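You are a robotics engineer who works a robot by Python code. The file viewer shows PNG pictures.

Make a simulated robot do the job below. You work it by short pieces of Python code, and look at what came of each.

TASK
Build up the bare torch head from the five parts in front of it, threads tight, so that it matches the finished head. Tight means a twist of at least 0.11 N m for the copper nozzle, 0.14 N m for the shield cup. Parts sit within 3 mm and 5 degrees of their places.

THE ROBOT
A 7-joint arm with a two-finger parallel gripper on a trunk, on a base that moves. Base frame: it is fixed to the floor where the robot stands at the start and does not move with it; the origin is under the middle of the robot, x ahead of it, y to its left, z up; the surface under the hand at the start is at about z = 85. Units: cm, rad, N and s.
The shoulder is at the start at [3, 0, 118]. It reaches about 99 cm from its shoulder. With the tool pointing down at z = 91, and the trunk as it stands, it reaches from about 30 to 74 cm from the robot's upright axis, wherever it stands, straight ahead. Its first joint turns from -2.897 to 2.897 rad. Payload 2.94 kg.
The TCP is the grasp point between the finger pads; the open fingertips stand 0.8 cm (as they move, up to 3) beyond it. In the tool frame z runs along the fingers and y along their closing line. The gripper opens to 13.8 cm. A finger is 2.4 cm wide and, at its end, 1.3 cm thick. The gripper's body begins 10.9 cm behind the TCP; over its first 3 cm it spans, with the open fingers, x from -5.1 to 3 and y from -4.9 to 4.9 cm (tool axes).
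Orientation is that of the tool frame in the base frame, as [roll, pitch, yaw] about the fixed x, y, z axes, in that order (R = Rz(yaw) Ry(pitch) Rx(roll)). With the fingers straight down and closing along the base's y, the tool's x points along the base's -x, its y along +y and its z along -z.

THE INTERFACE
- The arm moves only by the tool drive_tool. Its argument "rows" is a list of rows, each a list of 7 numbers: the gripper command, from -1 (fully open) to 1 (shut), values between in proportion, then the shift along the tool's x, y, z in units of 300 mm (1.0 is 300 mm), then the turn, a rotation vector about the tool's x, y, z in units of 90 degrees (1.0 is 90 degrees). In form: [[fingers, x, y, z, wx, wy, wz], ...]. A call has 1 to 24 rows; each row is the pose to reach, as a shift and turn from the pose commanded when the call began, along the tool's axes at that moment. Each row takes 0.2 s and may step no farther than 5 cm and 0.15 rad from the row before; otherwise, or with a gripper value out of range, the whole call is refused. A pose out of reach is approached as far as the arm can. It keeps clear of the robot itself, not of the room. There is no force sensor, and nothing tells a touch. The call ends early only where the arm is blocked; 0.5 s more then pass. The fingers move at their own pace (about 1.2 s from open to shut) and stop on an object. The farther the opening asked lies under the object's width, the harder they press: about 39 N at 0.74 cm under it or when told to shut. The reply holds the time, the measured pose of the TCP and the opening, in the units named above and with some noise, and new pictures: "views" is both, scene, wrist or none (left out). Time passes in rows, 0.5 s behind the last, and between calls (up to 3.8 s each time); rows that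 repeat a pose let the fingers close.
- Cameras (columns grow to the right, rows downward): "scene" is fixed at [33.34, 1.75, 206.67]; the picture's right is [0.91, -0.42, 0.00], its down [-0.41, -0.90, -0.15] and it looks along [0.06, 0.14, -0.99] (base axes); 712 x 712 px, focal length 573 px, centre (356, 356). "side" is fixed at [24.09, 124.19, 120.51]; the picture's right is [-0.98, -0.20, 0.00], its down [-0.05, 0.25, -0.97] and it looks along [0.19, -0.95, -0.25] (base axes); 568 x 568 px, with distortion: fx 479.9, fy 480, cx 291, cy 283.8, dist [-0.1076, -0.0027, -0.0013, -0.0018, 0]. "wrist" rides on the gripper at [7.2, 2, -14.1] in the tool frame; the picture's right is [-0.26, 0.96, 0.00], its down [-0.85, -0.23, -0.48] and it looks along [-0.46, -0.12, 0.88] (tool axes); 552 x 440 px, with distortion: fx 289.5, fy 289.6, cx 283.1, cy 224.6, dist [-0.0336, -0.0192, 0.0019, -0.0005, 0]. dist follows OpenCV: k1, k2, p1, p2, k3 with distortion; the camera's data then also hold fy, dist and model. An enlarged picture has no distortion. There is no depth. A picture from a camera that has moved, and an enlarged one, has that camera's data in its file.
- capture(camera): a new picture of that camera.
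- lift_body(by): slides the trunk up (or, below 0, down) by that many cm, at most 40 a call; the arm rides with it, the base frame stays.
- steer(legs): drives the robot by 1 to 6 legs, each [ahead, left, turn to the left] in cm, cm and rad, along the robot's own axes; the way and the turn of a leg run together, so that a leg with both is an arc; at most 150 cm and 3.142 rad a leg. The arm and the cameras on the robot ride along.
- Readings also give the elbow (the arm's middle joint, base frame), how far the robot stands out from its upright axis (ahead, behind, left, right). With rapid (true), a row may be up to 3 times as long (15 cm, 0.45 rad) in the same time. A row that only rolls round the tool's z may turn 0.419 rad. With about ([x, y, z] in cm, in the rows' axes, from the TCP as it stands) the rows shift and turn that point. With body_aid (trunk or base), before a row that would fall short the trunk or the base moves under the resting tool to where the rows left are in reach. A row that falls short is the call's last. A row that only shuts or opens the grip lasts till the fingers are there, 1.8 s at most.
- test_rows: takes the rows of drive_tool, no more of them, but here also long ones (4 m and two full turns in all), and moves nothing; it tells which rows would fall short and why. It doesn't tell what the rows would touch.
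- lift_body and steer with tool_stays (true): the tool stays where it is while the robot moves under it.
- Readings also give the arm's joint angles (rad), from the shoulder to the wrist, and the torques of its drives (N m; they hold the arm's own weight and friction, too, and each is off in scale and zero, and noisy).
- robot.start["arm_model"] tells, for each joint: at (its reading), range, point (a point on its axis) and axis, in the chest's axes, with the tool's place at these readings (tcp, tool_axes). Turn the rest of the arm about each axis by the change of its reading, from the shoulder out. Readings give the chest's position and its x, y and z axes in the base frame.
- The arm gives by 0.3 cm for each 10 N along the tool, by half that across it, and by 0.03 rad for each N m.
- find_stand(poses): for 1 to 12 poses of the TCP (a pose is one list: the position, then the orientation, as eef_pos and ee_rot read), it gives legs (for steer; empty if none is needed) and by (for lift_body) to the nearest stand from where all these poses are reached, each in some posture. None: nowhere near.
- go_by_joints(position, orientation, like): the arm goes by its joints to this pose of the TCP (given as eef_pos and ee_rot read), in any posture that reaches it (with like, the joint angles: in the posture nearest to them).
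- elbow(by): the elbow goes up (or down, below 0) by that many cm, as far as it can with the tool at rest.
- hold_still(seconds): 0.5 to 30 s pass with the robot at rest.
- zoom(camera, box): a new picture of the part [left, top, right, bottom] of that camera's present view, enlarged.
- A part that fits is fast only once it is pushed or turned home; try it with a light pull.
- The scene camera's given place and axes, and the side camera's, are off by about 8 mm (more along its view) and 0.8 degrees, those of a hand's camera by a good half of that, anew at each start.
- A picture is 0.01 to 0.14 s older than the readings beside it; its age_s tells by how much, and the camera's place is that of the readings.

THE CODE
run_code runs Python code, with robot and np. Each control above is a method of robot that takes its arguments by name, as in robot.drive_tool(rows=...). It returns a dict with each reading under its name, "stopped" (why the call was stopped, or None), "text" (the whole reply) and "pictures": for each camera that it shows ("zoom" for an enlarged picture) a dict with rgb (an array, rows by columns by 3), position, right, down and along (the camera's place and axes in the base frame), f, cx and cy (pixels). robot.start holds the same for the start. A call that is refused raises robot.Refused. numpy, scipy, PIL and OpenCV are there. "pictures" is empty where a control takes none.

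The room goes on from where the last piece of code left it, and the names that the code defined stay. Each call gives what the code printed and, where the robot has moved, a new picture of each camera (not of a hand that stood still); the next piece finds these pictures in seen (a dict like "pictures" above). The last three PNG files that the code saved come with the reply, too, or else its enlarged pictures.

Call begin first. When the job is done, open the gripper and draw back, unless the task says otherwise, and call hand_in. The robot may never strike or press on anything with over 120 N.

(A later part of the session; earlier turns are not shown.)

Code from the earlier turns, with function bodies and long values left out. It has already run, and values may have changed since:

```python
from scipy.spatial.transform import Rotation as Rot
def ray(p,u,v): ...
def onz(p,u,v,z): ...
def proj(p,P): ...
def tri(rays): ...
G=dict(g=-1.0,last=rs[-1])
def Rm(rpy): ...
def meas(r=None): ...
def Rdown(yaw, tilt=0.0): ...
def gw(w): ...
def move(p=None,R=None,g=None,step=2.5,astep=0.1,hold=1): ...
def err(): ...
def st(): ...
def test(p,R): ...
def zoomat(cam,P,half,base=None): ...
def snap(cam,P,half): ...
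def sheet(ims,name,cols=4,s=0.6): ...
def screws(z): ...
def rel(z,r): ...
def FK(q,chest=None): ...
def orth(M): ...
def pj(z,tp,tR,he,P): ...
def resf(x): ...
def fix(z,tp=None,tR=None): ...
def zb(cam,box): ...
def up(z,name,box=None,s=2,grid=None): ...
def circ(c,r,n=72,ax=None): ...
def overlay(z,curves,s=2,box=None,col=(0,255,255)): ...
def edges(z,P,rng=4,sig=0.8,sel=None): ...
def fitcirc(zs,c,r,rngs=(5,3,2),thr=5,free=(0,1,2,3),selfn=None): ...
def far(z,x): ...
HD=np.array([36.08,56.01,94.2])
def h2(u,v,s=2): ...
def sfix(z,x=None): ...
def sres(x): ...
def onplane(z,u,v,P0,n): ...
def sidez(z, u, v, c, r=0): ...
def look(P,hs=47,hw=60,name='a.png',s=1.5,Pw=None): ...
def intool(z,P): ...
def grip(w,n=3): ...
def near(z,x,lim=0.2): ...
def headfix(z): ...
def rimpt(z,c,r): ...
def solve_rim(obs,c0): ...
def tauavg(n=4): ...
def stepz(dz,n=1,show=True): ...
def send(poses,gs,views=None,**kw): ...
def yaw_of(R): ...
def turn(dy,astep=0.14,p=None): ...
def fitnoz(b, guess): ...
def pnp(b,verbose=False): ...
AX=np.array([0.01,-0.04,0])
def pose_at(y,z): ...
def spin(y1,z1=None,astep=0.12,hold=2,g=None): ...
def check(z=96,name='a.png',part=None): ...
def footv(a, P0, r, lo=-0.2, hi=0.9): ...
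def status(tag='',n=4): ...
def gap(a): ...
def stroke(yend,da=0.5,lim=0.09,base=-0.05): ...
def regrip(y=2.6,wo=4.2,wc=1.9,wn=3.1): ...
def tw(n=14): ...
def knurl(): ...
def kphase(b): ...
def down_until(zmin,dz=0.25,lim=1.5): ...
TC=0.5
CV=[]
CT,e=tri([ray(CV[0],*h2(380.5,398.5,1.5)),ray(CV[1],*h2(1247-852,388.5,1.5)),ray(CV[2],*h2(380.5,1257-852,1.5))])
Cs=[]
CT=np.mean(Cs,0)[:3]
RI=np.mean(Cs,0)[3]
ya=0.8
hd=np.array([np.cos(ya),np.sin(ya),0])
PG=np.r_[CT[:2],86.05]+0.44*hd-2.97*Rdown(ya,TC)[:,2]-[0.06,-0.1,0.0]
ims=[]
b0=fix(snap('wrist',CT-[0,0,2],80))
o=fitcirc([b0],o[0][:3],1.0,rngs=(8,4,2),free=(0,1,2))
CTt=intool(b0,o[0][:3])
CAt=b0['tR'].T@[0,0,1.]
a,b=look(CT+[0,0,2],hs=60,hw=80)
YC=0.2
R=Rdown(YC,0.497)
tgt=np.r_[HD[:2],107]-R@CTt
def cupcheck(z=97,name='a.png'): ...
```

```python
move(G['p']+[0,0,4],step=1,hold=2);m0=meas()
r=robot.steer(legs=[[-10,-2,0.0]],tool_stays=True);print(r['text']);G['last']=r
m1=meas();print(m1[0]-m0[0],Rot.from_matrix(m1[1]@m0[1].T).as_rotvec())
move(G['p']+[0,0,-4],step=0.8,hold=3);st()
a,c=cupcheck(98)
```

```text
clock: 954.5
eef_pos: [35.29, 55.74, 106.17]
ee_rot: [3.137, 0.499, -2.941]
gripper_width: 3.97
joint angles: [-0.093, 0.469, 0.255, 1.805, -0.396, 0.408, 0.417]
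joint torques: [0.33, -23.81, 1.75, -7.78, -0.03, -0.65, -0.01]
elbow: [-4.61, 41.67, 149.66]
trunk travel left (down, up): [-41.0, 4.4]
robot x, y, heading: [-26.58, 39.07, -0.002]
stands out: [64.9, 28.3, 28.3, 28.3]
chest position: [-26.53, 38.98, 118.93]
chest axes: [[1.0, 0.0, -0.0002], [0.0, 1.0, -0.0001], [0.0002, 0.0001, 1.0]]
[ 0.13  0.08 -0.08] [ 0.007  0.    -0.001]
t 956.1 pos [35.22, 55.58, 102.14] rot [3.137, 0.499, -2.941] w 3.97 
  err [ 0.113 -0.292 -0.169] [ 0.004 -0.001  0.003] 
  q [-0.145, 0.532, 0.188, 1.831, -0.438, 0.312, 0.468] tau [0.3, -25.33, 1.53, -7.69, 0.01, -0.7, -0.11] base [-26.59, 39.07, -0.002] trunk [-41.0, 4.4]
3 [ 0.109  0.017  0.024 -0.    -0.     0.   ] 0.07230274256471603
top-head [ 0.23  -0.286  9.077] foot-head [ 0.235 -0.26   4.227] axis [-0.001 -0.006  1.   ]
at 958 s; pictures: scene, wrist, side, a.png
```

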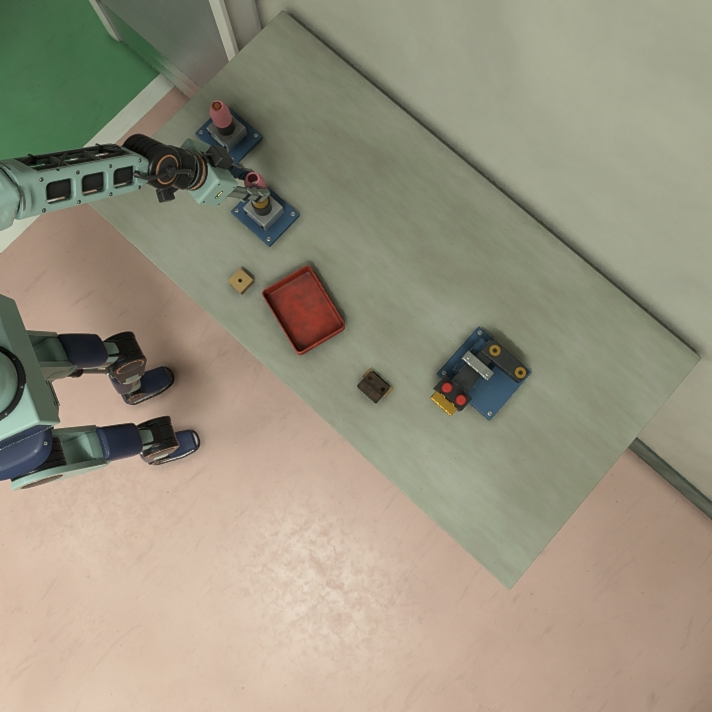

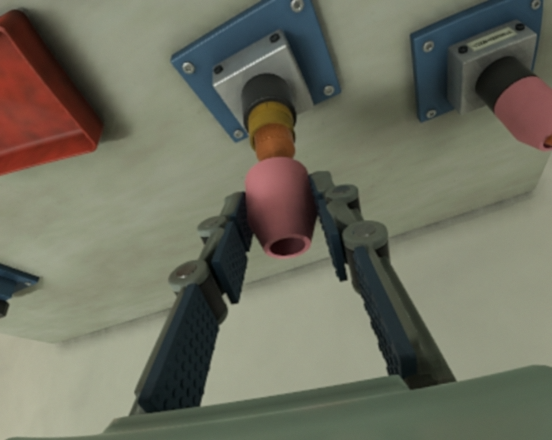

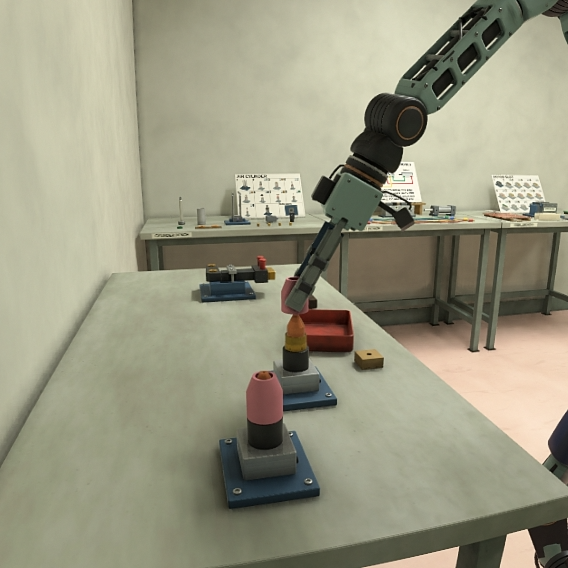

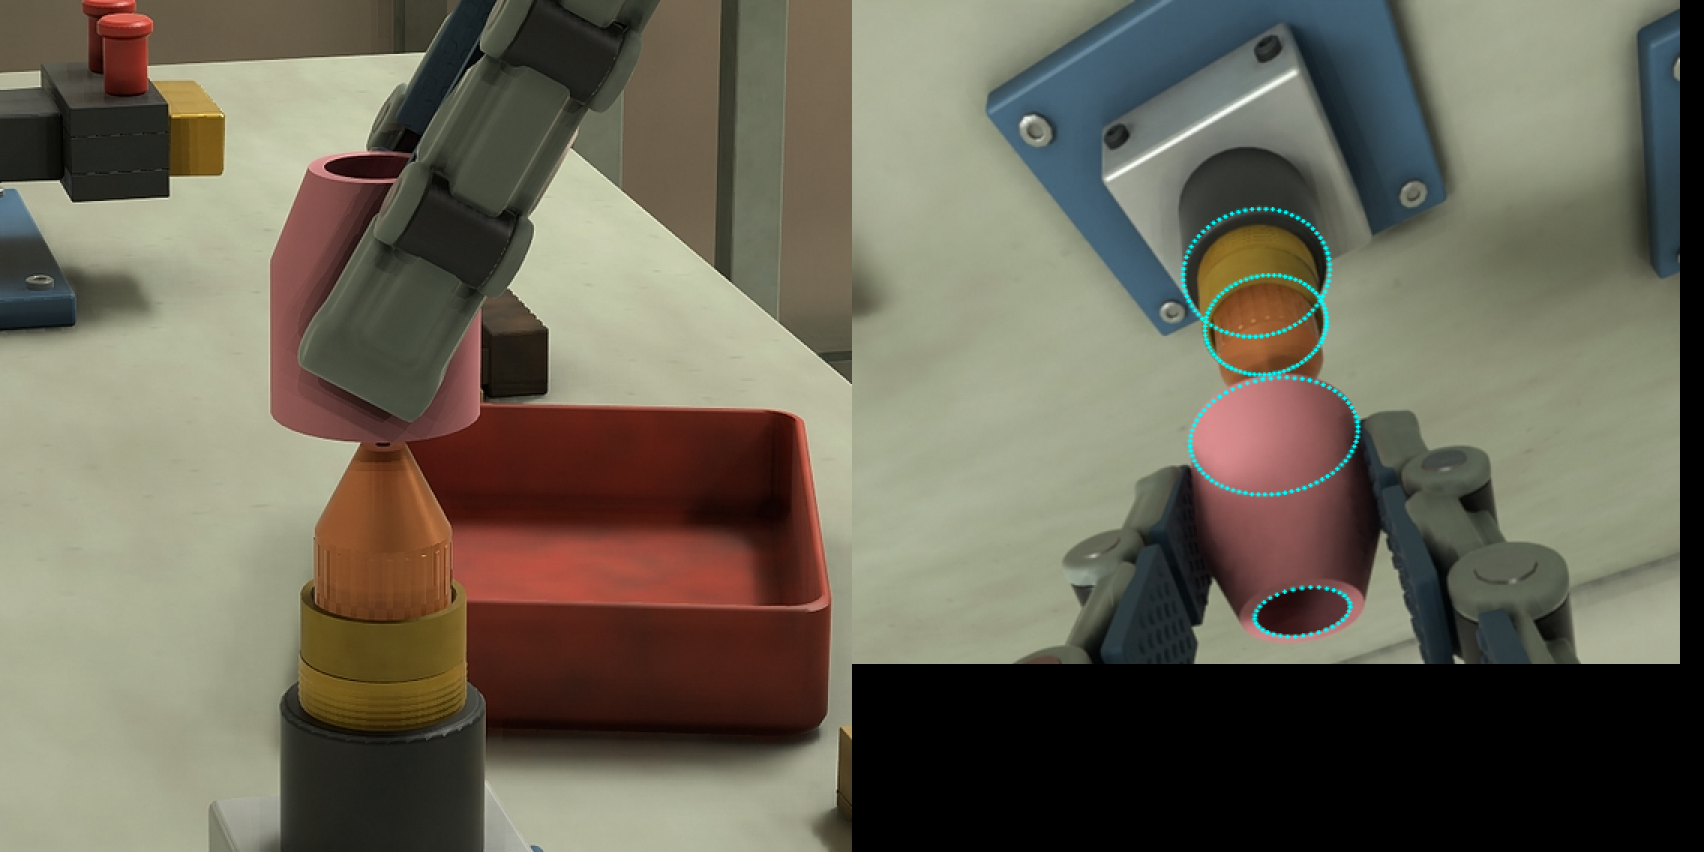

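```python
move(G['p']+[-0.21,0.265,-0.5],step=0.3,hold=2)
move(G['p']+[0,0,-2.7],step=0.4,hold=3);st()
a,c=cupcheck(96.5)
```

```text
t 960.8 pos [35.03, 55.83, 99.02] rot [3.137, 0.499, -2.941] w 3.97 
  err [ 0.133 -0.307 -0.089] [ 0.004 -0.001  0.003] 
  q [-0.206, 0.583, 0.12, 1.85, -0.466, 0.236, 0.517] tau [0.4, -25.22, 1.36, -7.2, -0.05, -0.7, -0.1] base [-26.59, 39.07, -0.002] trunk [-41.0, 4.4]
2 [ 0.049  0.106 -0.03  -0.     0.     0.002] 0.14389760920209937
top-head [-0.02   0.064  5.883] foot-head [-0.016  0.09   1.033] axis [-0.001 -0.005  1.   ]
at 962 s; pictures: scene, wrist, side, a.png
```

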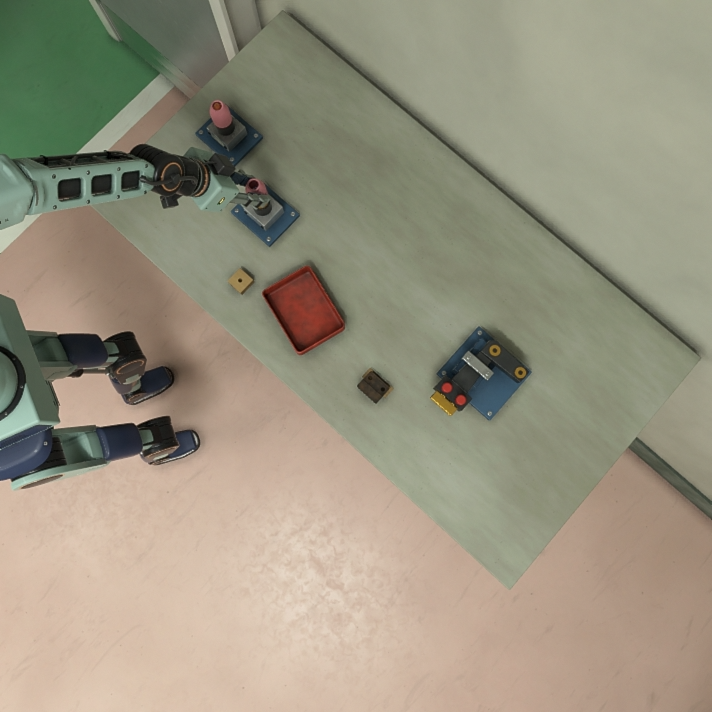

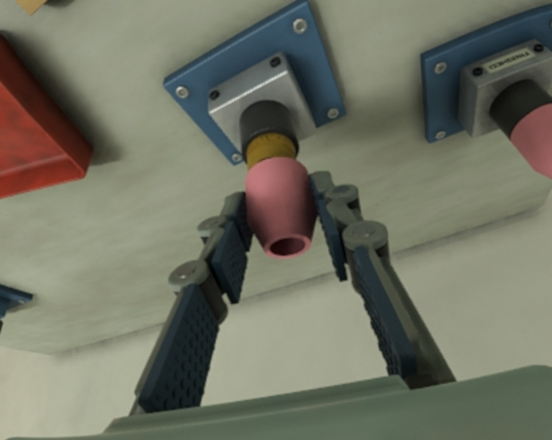

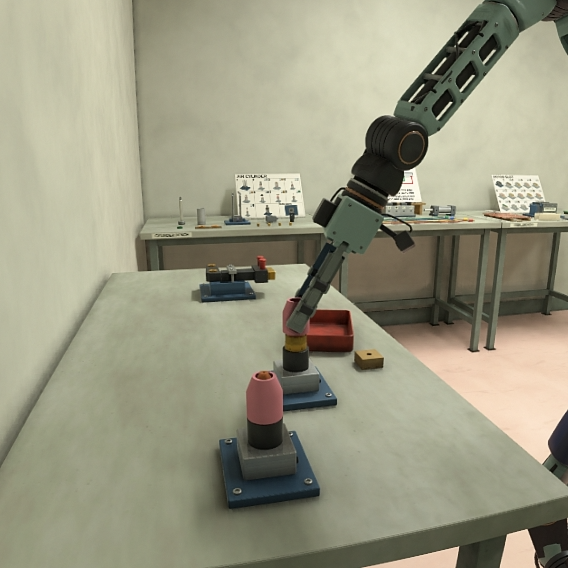

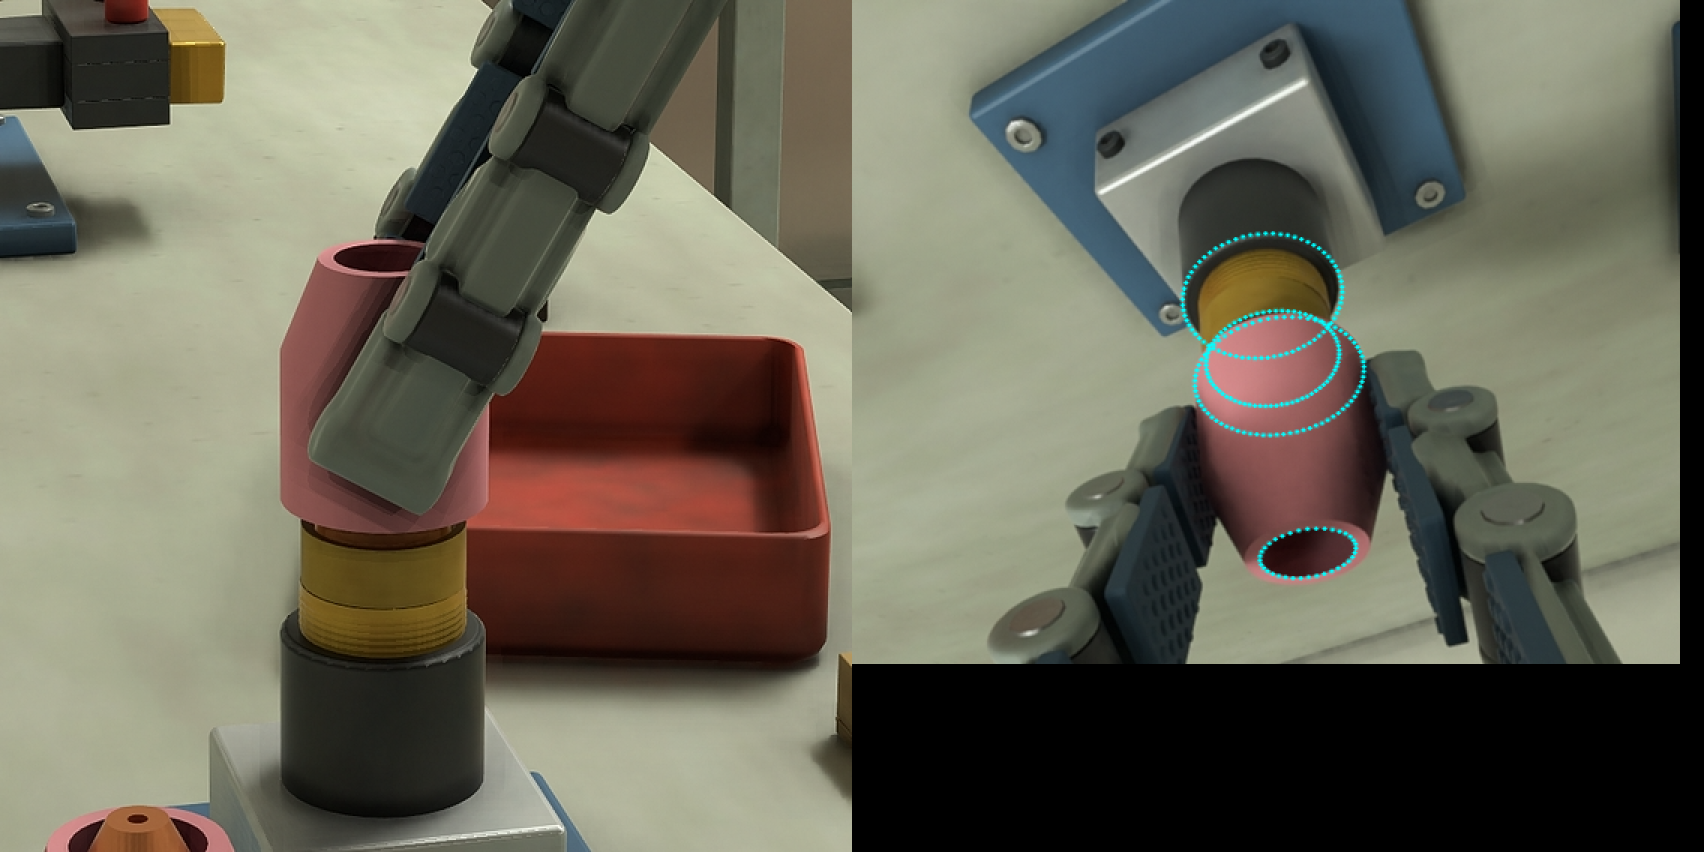

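```python
move(G['p']+[0.035,-0.075,-0.2],hold=2);T0=tauavg(4);z0=G['p'][2];print(z0,T0)
hit=down_until(z0-2.0,0.25,1.6)
if not hit: hit=down_until(z0-2.7,0.1,1.6)
a,c=cupcheck(95.5)
```

```text
98.90856548738364 [  0.273 -25.005   1.042  -7.152  -0.025  -0.72   -0.043]
z 98.66 [ 0.138 -0.192 -0.099] [-0.136 -0.158 -0.079  0.216 -0.018  0.017  0.009]
z 98.41 [ 0.138 -0.262 -0.299] [ 0.094  0.032  0.011  0.139  0.025  0.007 -0.001]
z 98.16 [ 0.158 -0.342 -0.169] [-0.003 -0.242 -0.019  0.286  0.015 -0.003 -0.007]
z 97.91 [ 0.078 -0.192 -0.189] [ 0.011 -0.302 -0.042  0.346  0.012  0.007 -0.004]
z 97.66 [ 0.078 -0.272 -0.109] [ 0.017 -0.265  0.031  0.209  0.015  0.013 -0.018]
z 97.41 [ 0.148 -0.142 -0.089] [ 0.001 -0.315 -0.163  0.299  0.012 -0.007 -0.008]
z 97.16 [ 0.078 -0.232 -0.189] [-0.036 -0.455 -0.289  0.216  0.042  0.017 -0.017]
z 96.91 [ 0.068 -0.212 -0.109] [-0.139 -0.418 -0.246  0.189  0.025  0.01  -0.031]
z 96.81 [ 0.188 -0.232 -0.019] [ 0.004  1.578 -0.269  1.573  0.038  0.277 -0.014]
z 96.71 [ 0.188 -0.232  0.081] [-0.049  3.445 -0.316  2.772  0.068  0.44   0.016]
1 [-0.027  0.006 -0.018  0.     0.    -0.   ] 0.009503128967139673
top-head [-0.018 -0.038  3.667] foot-head [-0.004 -0.008 -1.183] axis [-0.003 -0.006  1.   ]
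at 990 s; pictures: scene, wrist, side, a.png
```

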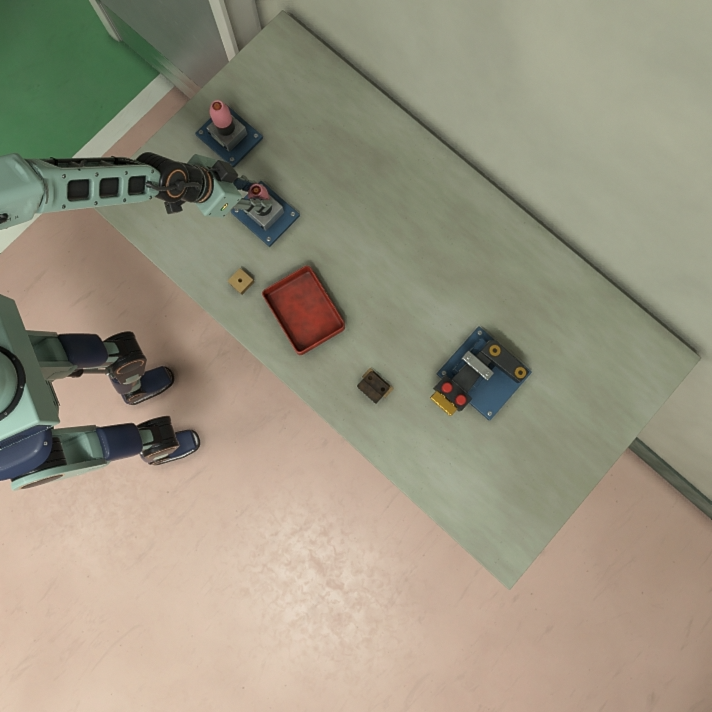

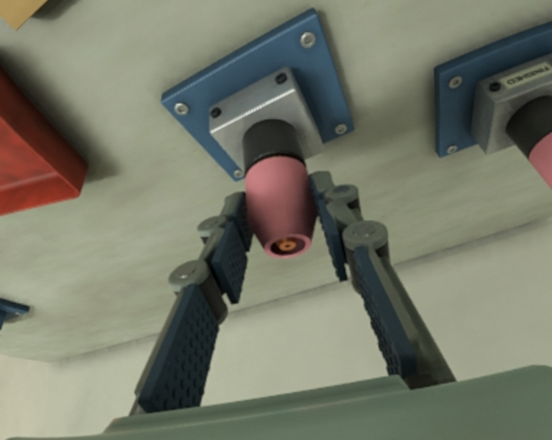

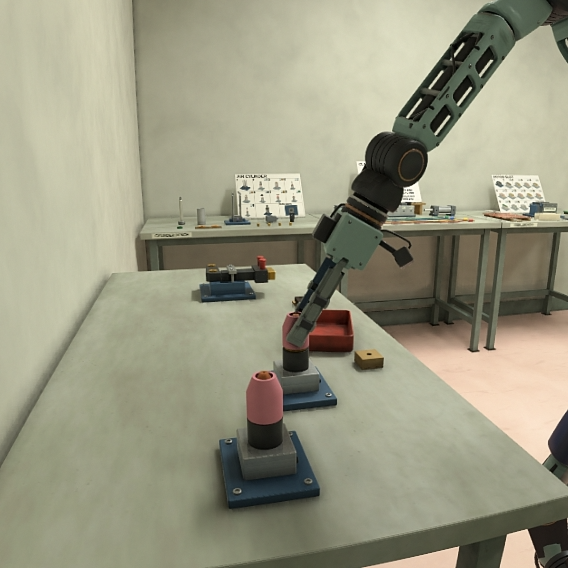

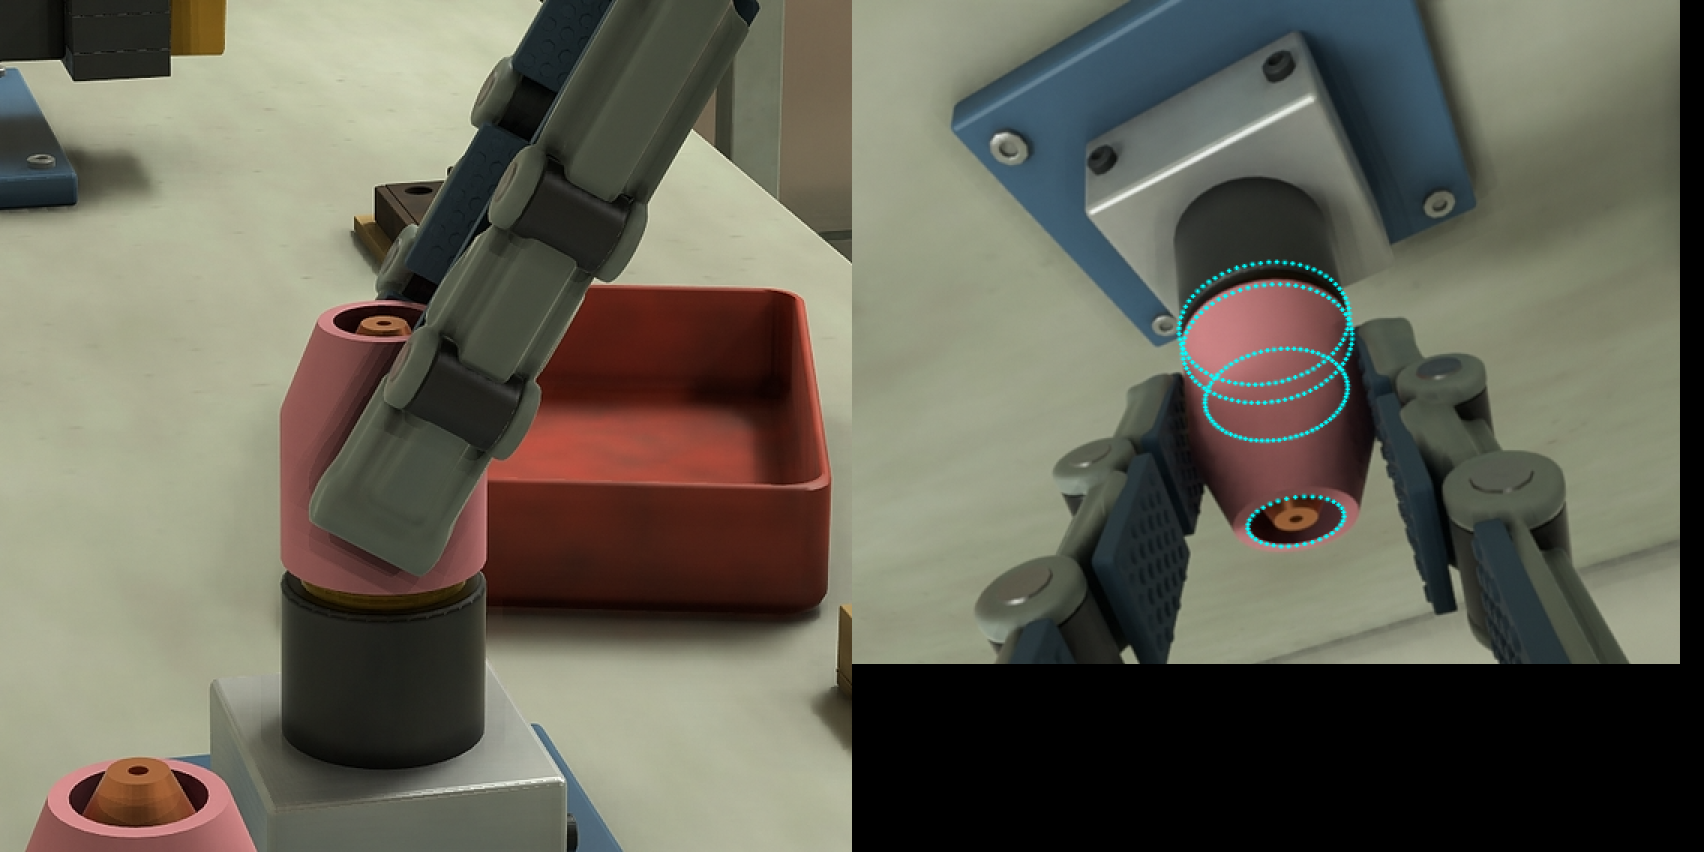

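```python
move(G['p']+[0,0,0.13],hold=2)
grip(6.2,4)
move(G['p']+[0,0,6.5],step=0.8,hold=2)
AXW=HD[:2]-np.array([0.11,-0.23]);ECC=np.zeros(3);G['yaw']=0.2
move(*pose_at(0.2,103),astep=0.08,hold=3);st()
OFF=[]
for y in (0.2,-1.2,1.75):
    spin(y,101.5,astep=0.14);robot.hold_still(seconds=0.5)
    b=pnp(fix(snap('wrist',np.r_[HD[:2],89],115)),True);ax=b['tp']+b['tR']@(AX+[0,0,2]);OFF.append(ax-HD);print(y,ax-HD,b['tR'][:2,2],G['last']['joint angles'])
a=sfix(snap('side',[36.08,56.01,96],47));sheet([a['rgb'],b['rgb']],'a.png',cols=2,s=1.5)
```

```text
t 996.9 pos [36.14, 56.02, 102.85] rot [3.14, 0.002, -2.944] w 6.2 
  err [ 0.17 -0.22 -0.15] [ 0.002 -0.002 -0.002] 
  q [-0.101, 0.841, 0.325, 1.166, -0.257, 1.173, 0.223] tau [0.25, -29.7, 2.41, -7.43, 0.03, -0.14, 0.0] base [-26.59, 39.07, -0.002] trunk [-41.0, 4.4]
2 [-0.044  0.019  0.13  -0.     0.     0.   ] 0.05320838284325191
0.2 [0.007 0.002 5.16 ] [0.001 0.002] [-0.101, 0.855, 0.319, 1.185, -0.26, 1.14, 0.227]
2 [ 0.108 -0.081 -0.043 -0.    -0.     0.   ] 0.07327035403642412
-1.2 [ 0.013 -0.07   5.157] [0.003 0.003] [-0.253, 0.831, 0.04, 1.19, -0.03, 1.117, 1.489]
2 [-0.065  0.012  0.034  0.     0.     0.   ] 0.04537324064170889
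1.75 [0.074 0.053 5.104] [-0.001  0.007] [0.063, 0.923, 0.639, 1.182, -0.529, 1.197, -1.183]
at 1009 s; pictures: scene, wrist, side, a.png
```

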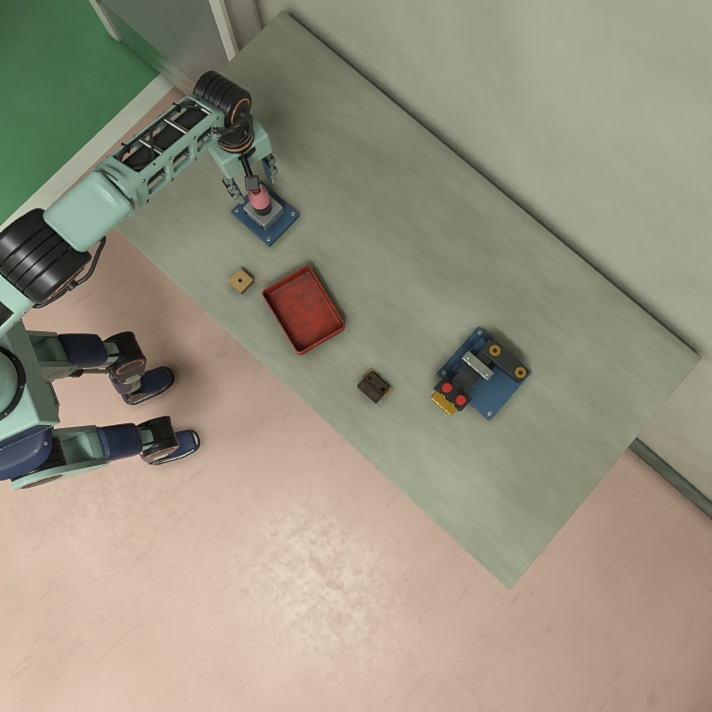

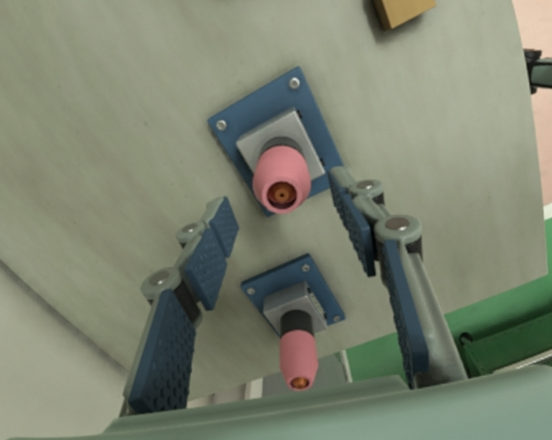

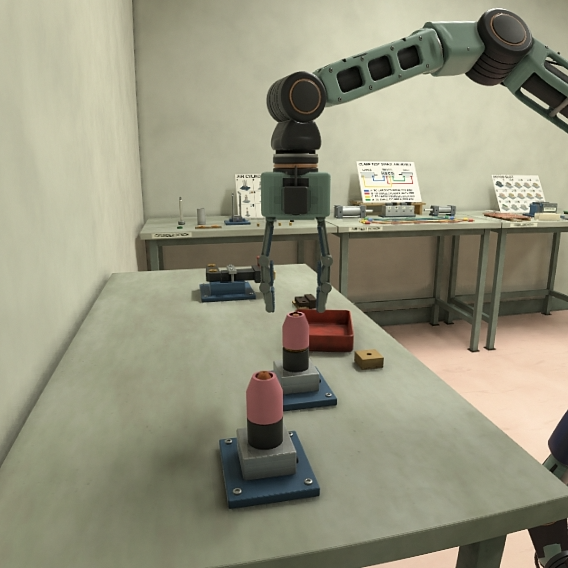

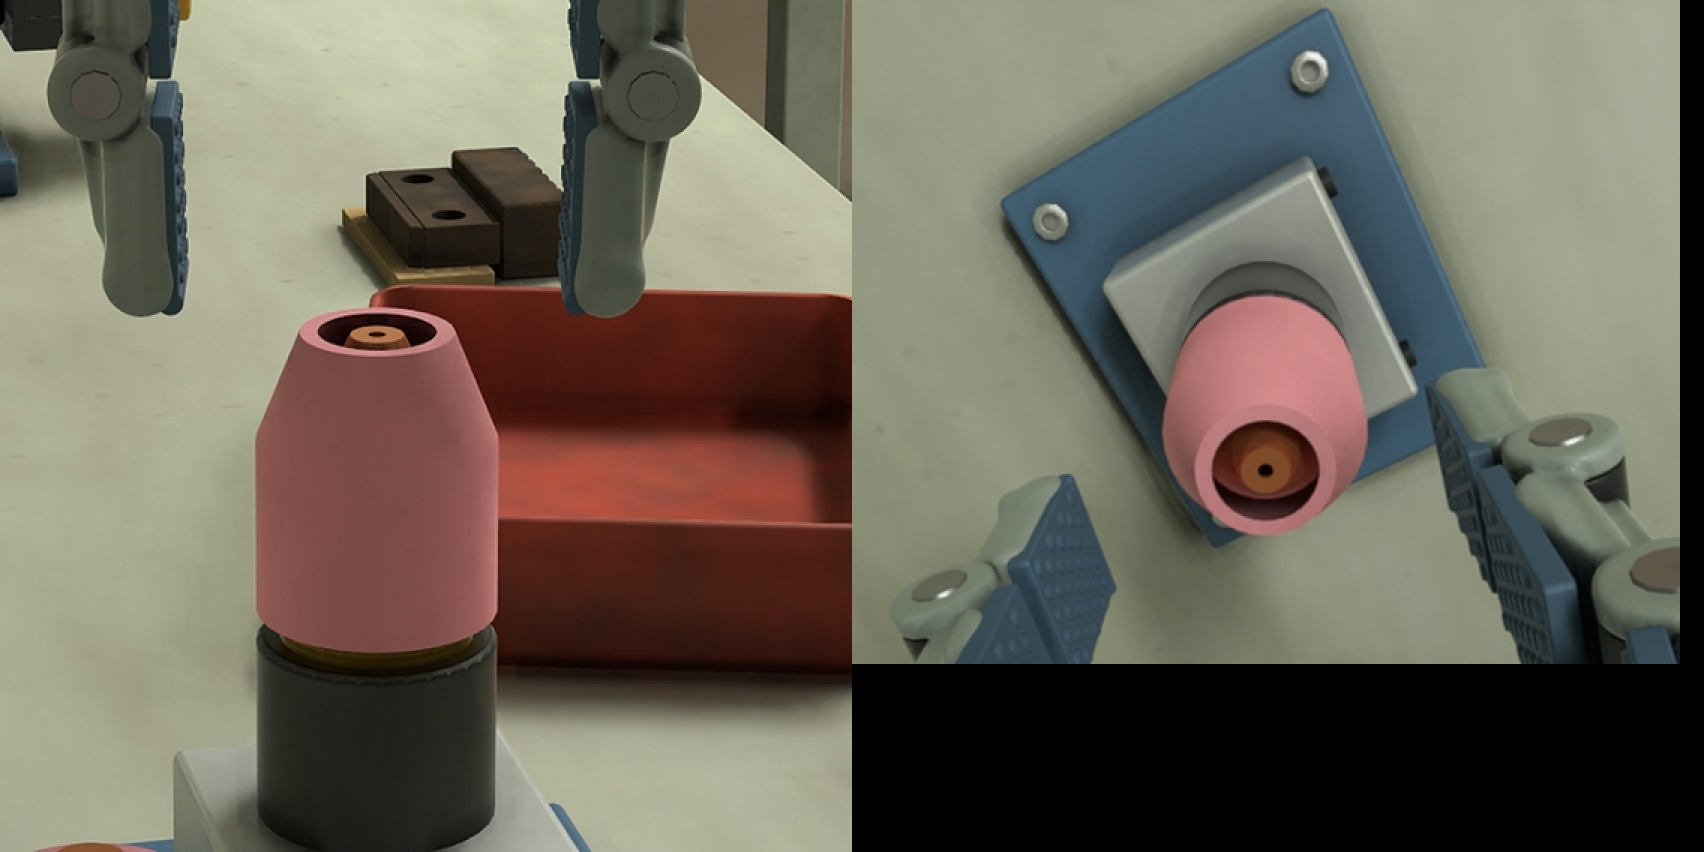

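```python
AXW-=[0.03,0.0]
def gap(a):
    zs,val=footv(a,np.r_[HD[:2],92.35],2.08,lo=-0.2,hi=0.56)
    f=val[:,0]-val[:,1];g_=f[:-8]-f[8:];k=g_.argmax();return zs[k+4]
spin(2.2);spin(2.2,96.95);grip(5.4);a,t=status('open')
grip(4.6);grip(3.6,4);a,t=status('gripped')
spin(G['yaw'],G['p'][2]-0.1);a,t=status('push');IM=[a]
PITCH=0.15
hit=stroke(-2.3,da=0.5,lim=0.12,base=-0.045)
up(IM[-1],'a.png',box=[100,150,420,568],s=2)
```

```text
open yaw 2.20 z 96.95 gap 0.440 err [ 0.13 -0.2  -0.13] [ 0.004 -0.004  0.004] tau [  0.195 -29.203   4.503  -6.16    0.057  -0.118  -0.04 ] q7 -1.569 w 5.39
gripped yaw 2.20 z 96.95 gap 0.440 err [ 0.11 -0.22 -0.13] [ 0.004 -0.004  0.004] tau [  0.242 -29.27    4.317  -6.112   0.083  -0.133  -0.077] q7 -1.569 w 4.04
push yaw 2.20 z 96.85 gap 0.440 err [ 0.11 -0.22 -0.03] [ 0.004 -0.004  0.004] tau [  0.163 -27.212   4.085  -5.24    0.09   -0.02   -0.07 ] q7 -1.569 w 4.04
 yaw 1.70 z 96.84 gap 0.430 err [ 0.11  -0.21  -0.028] [-0.001 -0.004  0.003] tau [ -0.733 -27.33    4.323  -5.82    0.4    -0.397  -0.037] q7 -1.114 w 4.04
 yaw 1.20 z 96.83 gap 0.415 err [ 0.11  -0.21  -0.036] [ 0.005 -0.     0.003] tau [ -0.19  -27.193   3.347  -5.427   0.317  -0.013  -0.003] q7 -0.668 w 4.04
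 yaw 0.70 z 96.81 gap 0.415 err [ 0.08  -0.24  -0.134] [ 0.002 -0.003  0.006] tau [  0.35  -27.42    2.843  -5.66    0.087  -0.027  -0.103] q7 -0.209 w 4.04
 yaw 0.20 z 96.80 gap 0.390 err [ 0.07  -0.23  -0.132] [ 0.    -0.003  0.007] tau [  0.1   -27.27    2.163  -5.56    0.18    0.07    0.02 ] q7 0.236 w 4.04
 yaw -0.30 z 96.79 gap 0.385 err [ 0.07 -0.23 -0.13] [ 0.002 -0.004  0.001] tau [  0.16  -27.82    1.81   -6.247   0.13   -0.033  -0.073] q7 0.679 w 4.04
 yaw -0.80 z 96.78 gap 0.375 err [ 0.08  -0.23  -0.128] [-0.    -0.001  0.   ] tau [  0.283 -27.857   0.883  -6.15    0.097  -0.02   -0.037] q7 1.117 w 4.04
 yaw -1.30 z 96.77 gap 0.360 err [ 0.08  -0.23  -0.126] [ 0.003 -0.002  0.005] tau [  0.023 -27.767   0.553  -6.28    0.143  -0.01   -0.04 ] q7 1.555 w 4.04
 yaw -1.80 z 96.75 gap 0.350 err [ 0.08  -0.23  -0.125] [ 0.001 -0.003  0.   ] tau [  0.46  -27.537  -0.183  -6.127   0.023  -0.01   -0.02 ] q7 2.018 w 4.04
 yaw -2.30 z 96.74 gap 0.335 err [ 0.12  -0.26   0.067] [ 0.002 -0.005 -0.004] tau [  0.347 -27.257  -0.517  -5.75    0.083   0.067  -0.047] q7 2.461 w 4.04
at 1057 s; pictures: scene, wrist, side, a.png
```

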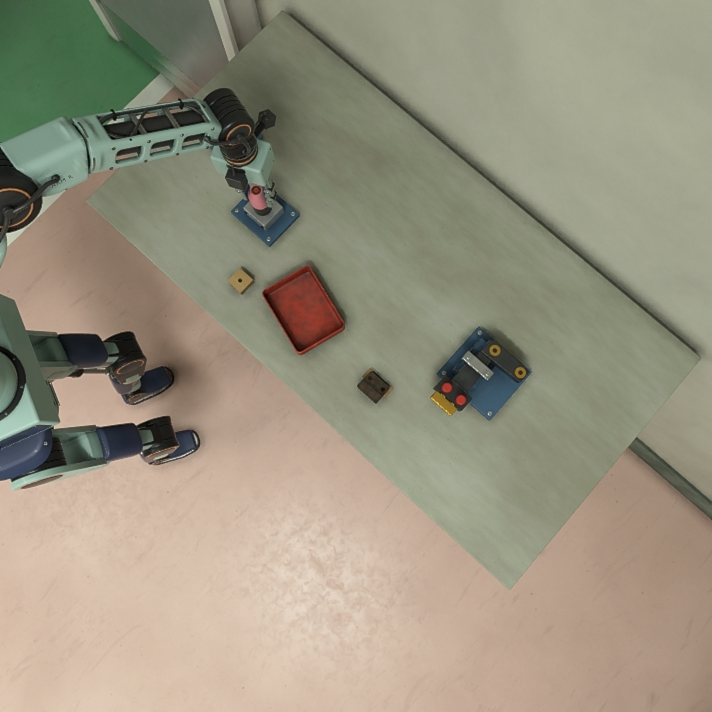

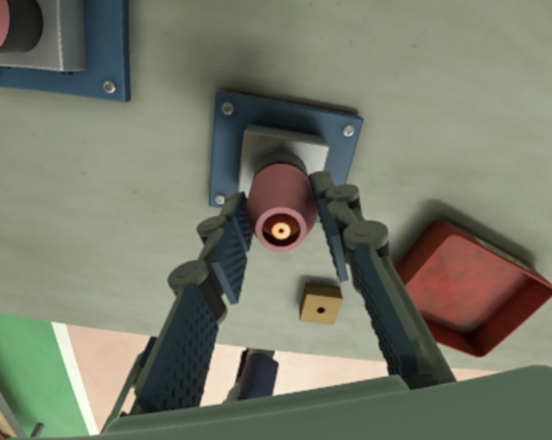

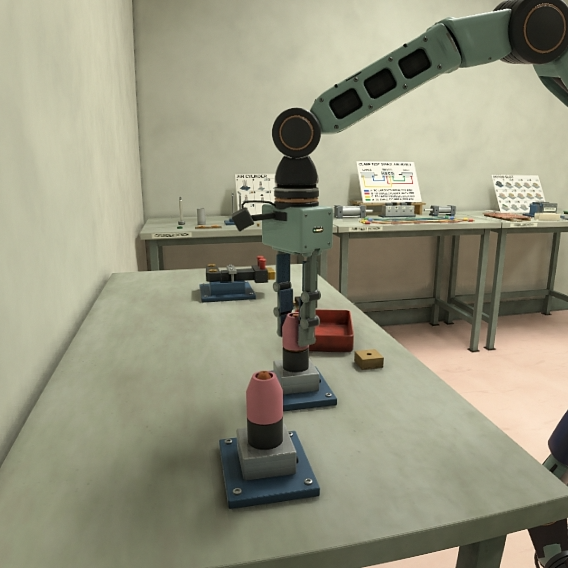

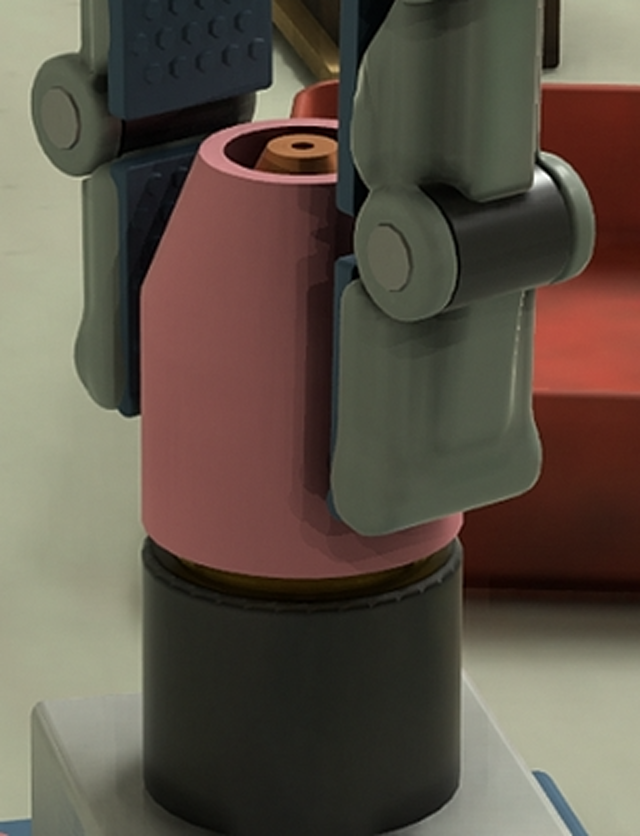

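```python
for k in range(2):
    regrip(y=2.2,wo=5.5,wc=3.6,wn=4.6)
    hit=stroke(-2.3,da=0.75,lim=0.12,base=-0.045)
    if hit: break
up(IM[-1],'a.png',box=[100,150,420,568],s=2)
```

```text
open yaw 2.20 z 96.80 gap 0.335 err [ 0.01  -0.25  -0.183] [0.001 0.003 0.004] tau [  0.21  -29.4     4.732  -6.112   0.048  -0.107  -0.055] q7 -1.564 w 5.46
gripped yaw 2.20 z 96.74 gap 0.335 err [ 0.03  -0.23  -0.123] [0.003 0.001 0.004] tau [  0.287 -29.28    4.305  -6.035   0.058  -0.093  -0.058] q7 -1.564 w 4.06
 yaw 1.45 z 96.72 gap 0.320 err [ 0.02  -0.24  -0.125] [0.001 0.001 0.001] tau [  0.243 -29.777   3.607  -6.57    0.033  -0.117  -0.083] q7 -0.885 w 4.06
 yaw 0.70 z 96.71 gap 0.295 err [ 0.    -0.23  -0.117] [ 0.001 -0.     0.002] tau [  0.137 -29.85    3.03   -7.087   0.03   -0.14   -0.097] q7 -0.215 w 4.06
 yaw -0.05 z 96.69 gap 0.280 err [ 0.    -0.22  -0.119] [ 0.001 -0.001  0.003] tau [  0.303 -29.653   1.793  -7.167   0.037  -0.08   -0.107] q7 0.464 w 4.06
 yaw -0.80 z 96.67 gap 0.270 err [ 0.01  -0.15  -0.081] [-0.002 -0.002  0.001] tau [  0.18  -30.04    1.177  -7.453   0.12   -0.143  -0.06 ] q7 1.124 w 4.06
 yaw -1.55 z 96.65 gap 0.245 err [ 0.02  -0.16  -0.083] [ 0.003 -0.003  0.003] tau [  0.333 -30.353   0.227  -7.44    0.097  -0.16   -0.12 ] q7 1.778 w 4.06
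 yaw -2.30 z 96.64 gap 0.230 err [ 0.02  -0.15  -0.075] [ 0.001 -0.005  0.002] tau [  0.237 -29.987  -0.597  -7.387   0.08   -0.12   -0.1  ] q7 2.457 w 4.06
open yaw 2.20 z 96.70 gap 0.230 err [ 0.02  -0.11  -0.065] [-0.    -0.005  0.003] tau [  0.32  -29.41    4.522  -6.17    0.06   -0.13   -0.045] q7 -1.555 w 5.53
gripped yaw 2.20 z 96.64 gap 0.230 err [ 0.    -0.13  -0.005] [-0.001 -0.004  0.003] tau [  0.9   -28.295   3.75   -6.775  -0.39   -0.395  -0.103] q7 -1.557 w 3.92
 yaw 1.45 z 96.62 gap 0.215 err [ 0.03  -0.12  -0.007] [-0.    -0.002 -0.003] tau [  0.277 -27.52    3.463  -5.757   0.087  -0.043  -0.06 ] q7 -0.876 w 3.92
 yaw 0.70 z 96.60 gap 0.190 err [ 0.05  -0.13  -0.009] [-0.002 -0.     0.003] tau [  0.073 -27.547   2.82   -5.933   0.087  -0.01   -0.117] q7 -0.213 w 3.92
 yaw -0.05 z 96.58 gap 0.175 err [ 0.06  -0.16  -0.011] [ 0.    -0.002  0.   ] tau [  0.617 -27.22    1.64   -5.82    0.053   0.053  -0.017] q7 0.452 w 3.92
 yaw -0.80 z 96.56 gap 0.160 err [ 0.05  -0.19  -0.014] [-0.002 -0.003  0.004] tau [  0.283 -27.887   1.173  -6.303   0.07   -0.037  -0.133] q7 1.126 w 3.92
 yaw -1.55 z 96.55 gap 0.135 err [ 0.16  -0.31  -0.096] [ 0.    -0.003  0.   ] tau [ -0.577 -28.55    1.08   -7.117   0.417  -0.347  -0.013] q7 1.787 w 3.92
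 yaw -2.30 z 96.53 gap 0.120 err [ 0.13  -0.29  -0.098] [-0.002  0.001 -0.005] tau [ -0.747 -27.917   0.16   -6.657   0.457  -0.307  -0.04 ] q7 2.454 w 3.92
at 1138 s; pictures: scene, wrist, side, a.png
```

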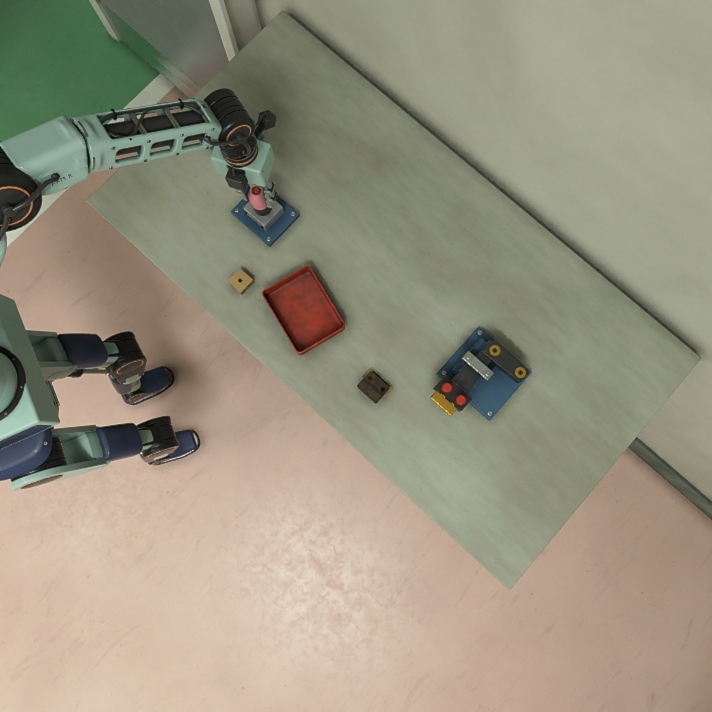

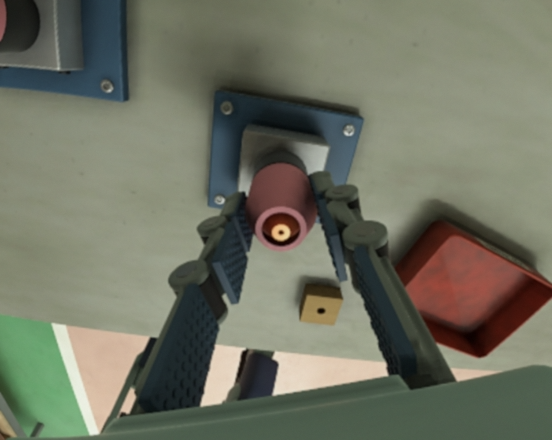

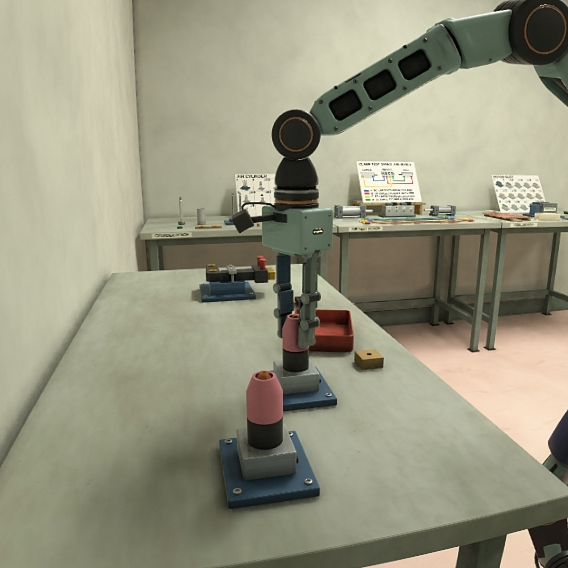

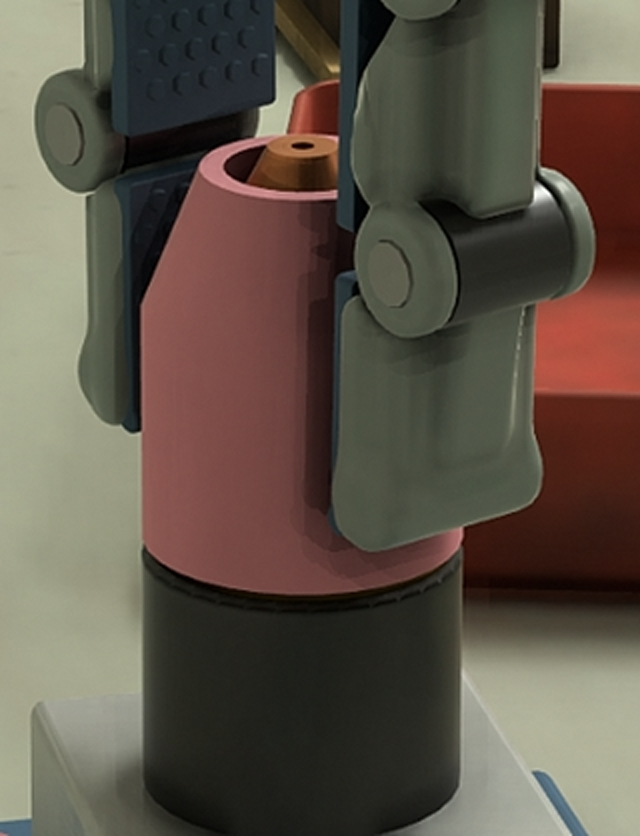

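```python
regrip(y=2.2,wo=5.5,wc=3.85,wn=4.6)
hit=stroke(-0.3,da=0.5,lim=0.12,base=-0.05)
if not hit: hit=stroke(-2.3,da=0.2,lim=0.12,base=-0.05)
up(IM[-1],'a.png',box=[100,150,420,568],s=2)
```

```text
open yaw 2.20 z 96.59 gap 0.120 err [ 0.02  -0.26  -0.168] [ 0.002  0.001 -0.002] tau [  0.332 -29.418   4.432  -6.123   0.065  -0.1    -0.033] q7 -1.569 w 5.54
gripped yaw 2.20 z 96.53 gap 0.120 err [ 0.    -0.27  -0.108] [ 0.001  0.002 -0.002] tau [  0.177 -27.393   4.105  -5.378   0.105  -0.062  -0.033] q7 -1.569 w 4.1
 yaw 1.70 z 96.52 gap 0.110 err [ 0.    -0.28  -0.106] [ 0.004 -0.     0.002] tau [  0.18  -27.393   3.547  -5.517   0.087   0.02   -0.047] q7 -1.11 w 4.1
 yaw 1.20 z 96.50 gap 0.095 err [ 0.    -0.28  -0.114] [ 0.002 -0.001  0.003] tau [  0.11  -27.393   3.403  -5.89    0.117  -0.29    0.007] q7 -0.66 w 4.1
 yaw 0.70 z 96.49 gap 0.085 err [ 0.07  -0.3   -0.052] [ 0.004 -0.004  0.003] tau [  0.103 -27.347   2.773  -5.983   0.103  -0.043  -0.08 ] q7 -0.213 w 4.1
 yaw 0.20 z 96.48 gap 0.070 err [ 0.07 -0.31 -0.06] [ 0.007 -0.003  0.005] tau [  0.127 -27.243   2.077  -5.88    0.13   -0.007  -0.02 ] q7 0.223 w 4.1
 yaw -0.30 z 96.47 gap 0.060 err [ 0.09  -0.33  -0.208] [ 0.004 -0.006 -0.001] tau [  0.243 -27.867   1.563  -6.067   0.083  -0.043  -0.083] q7 0.682 w 4.1
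 yaw -0.50 z 96.46 gap 0.055 err [ 0.11  -0.34  -0.203] [ 0.007 -0.001  0.003] tau [ -0.057 -29.8     1.587  -7.143   0.143   0.047  -0.097] q7 0.848 w 4.1
 yaw -0.70 z 96.46 gap 0.045 err [ 0.11  -0.34  -0.208] [ 0.007 -0.001  0.001] tau [  0.297 -30.063   1.243  -7.397   0.04   -0.137  -0.07 ] q7 1.028 w 4.1
 yaw -0.90 z 96.45 gap 0.040 err [ 0.11  -0.34  -0.204] [ 0.009 -0.     0.001] tau [  0.127 -30.157   0.907  -7.46    0.113  -0.15   -0.13 ] q7 1.204 w 4.1
 yaw -1.10 z 96.45 gap 0.030 err [ 0.11  -0.33  -0.209] [ 0.003 -0.001  0.   ] tau [  0.277 -30.023   0.767  -7.323   0.06   -0.12   -0.103] q7 1.382 w 4.1
 yaw -1.30 z 96.44 gap 0.030 err [ 0.11  -0.32  -0.204] [ 0.002  0.002 -0.002] tau [ -0.757 -30.587   1.143  -8.407   0.417  -0.513  -0.06 ] q7 1.56 w 4.1
 yaw -1.50 z 96.44 gap 0.030 err [ 0.11  -0.32  -0.209] [-0.     0.001  0.004] tau [ -0.757 -30.77    1.     -8.613   0.457  -0.503  -0.053] q7 1.735 w 4.1
 yaw -1.70 z 96.43 gap 0.030 err [ 0.11  -0.32  -0.205] [ 0.002 -0.001 -0.001] tau [  0.36  -30.2    -0.02   -7.487   0.047  -0.143  -0.12 ] q7 1.913 w 4.1
 yaw -1.90 z 96.43 gap 0.020 err [ 0.11 -0.32 -0.21] [-0.001  0.001 -0.002] tau [ -0.003 -30.38   -0.083  -7.313   0.1    -0.13   -0.09 ] q7 2.107 w 4.1
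 yaw -2.10 z 96.43 gap 0.015 err [ 0.11  -0.31  -0.205] [ 0.    -0.002  0.004] tau [  0.037 -30.257  -0.26   -7.28    0.12   -0.19   -0.113] q7 2.278 w 4.1
 yaw -2.30 z 96.42 gap 0.005 err [ 0.11 -0.32 -0.21] [-0.002  0.001  0.   ] tau [  0.31  -30.043  -0.597  -7.3     0.053  -0.147  -0.103] q7 2.457 w 4.1
at 1202 s; pictures: scene, wrist, side, a.png
```

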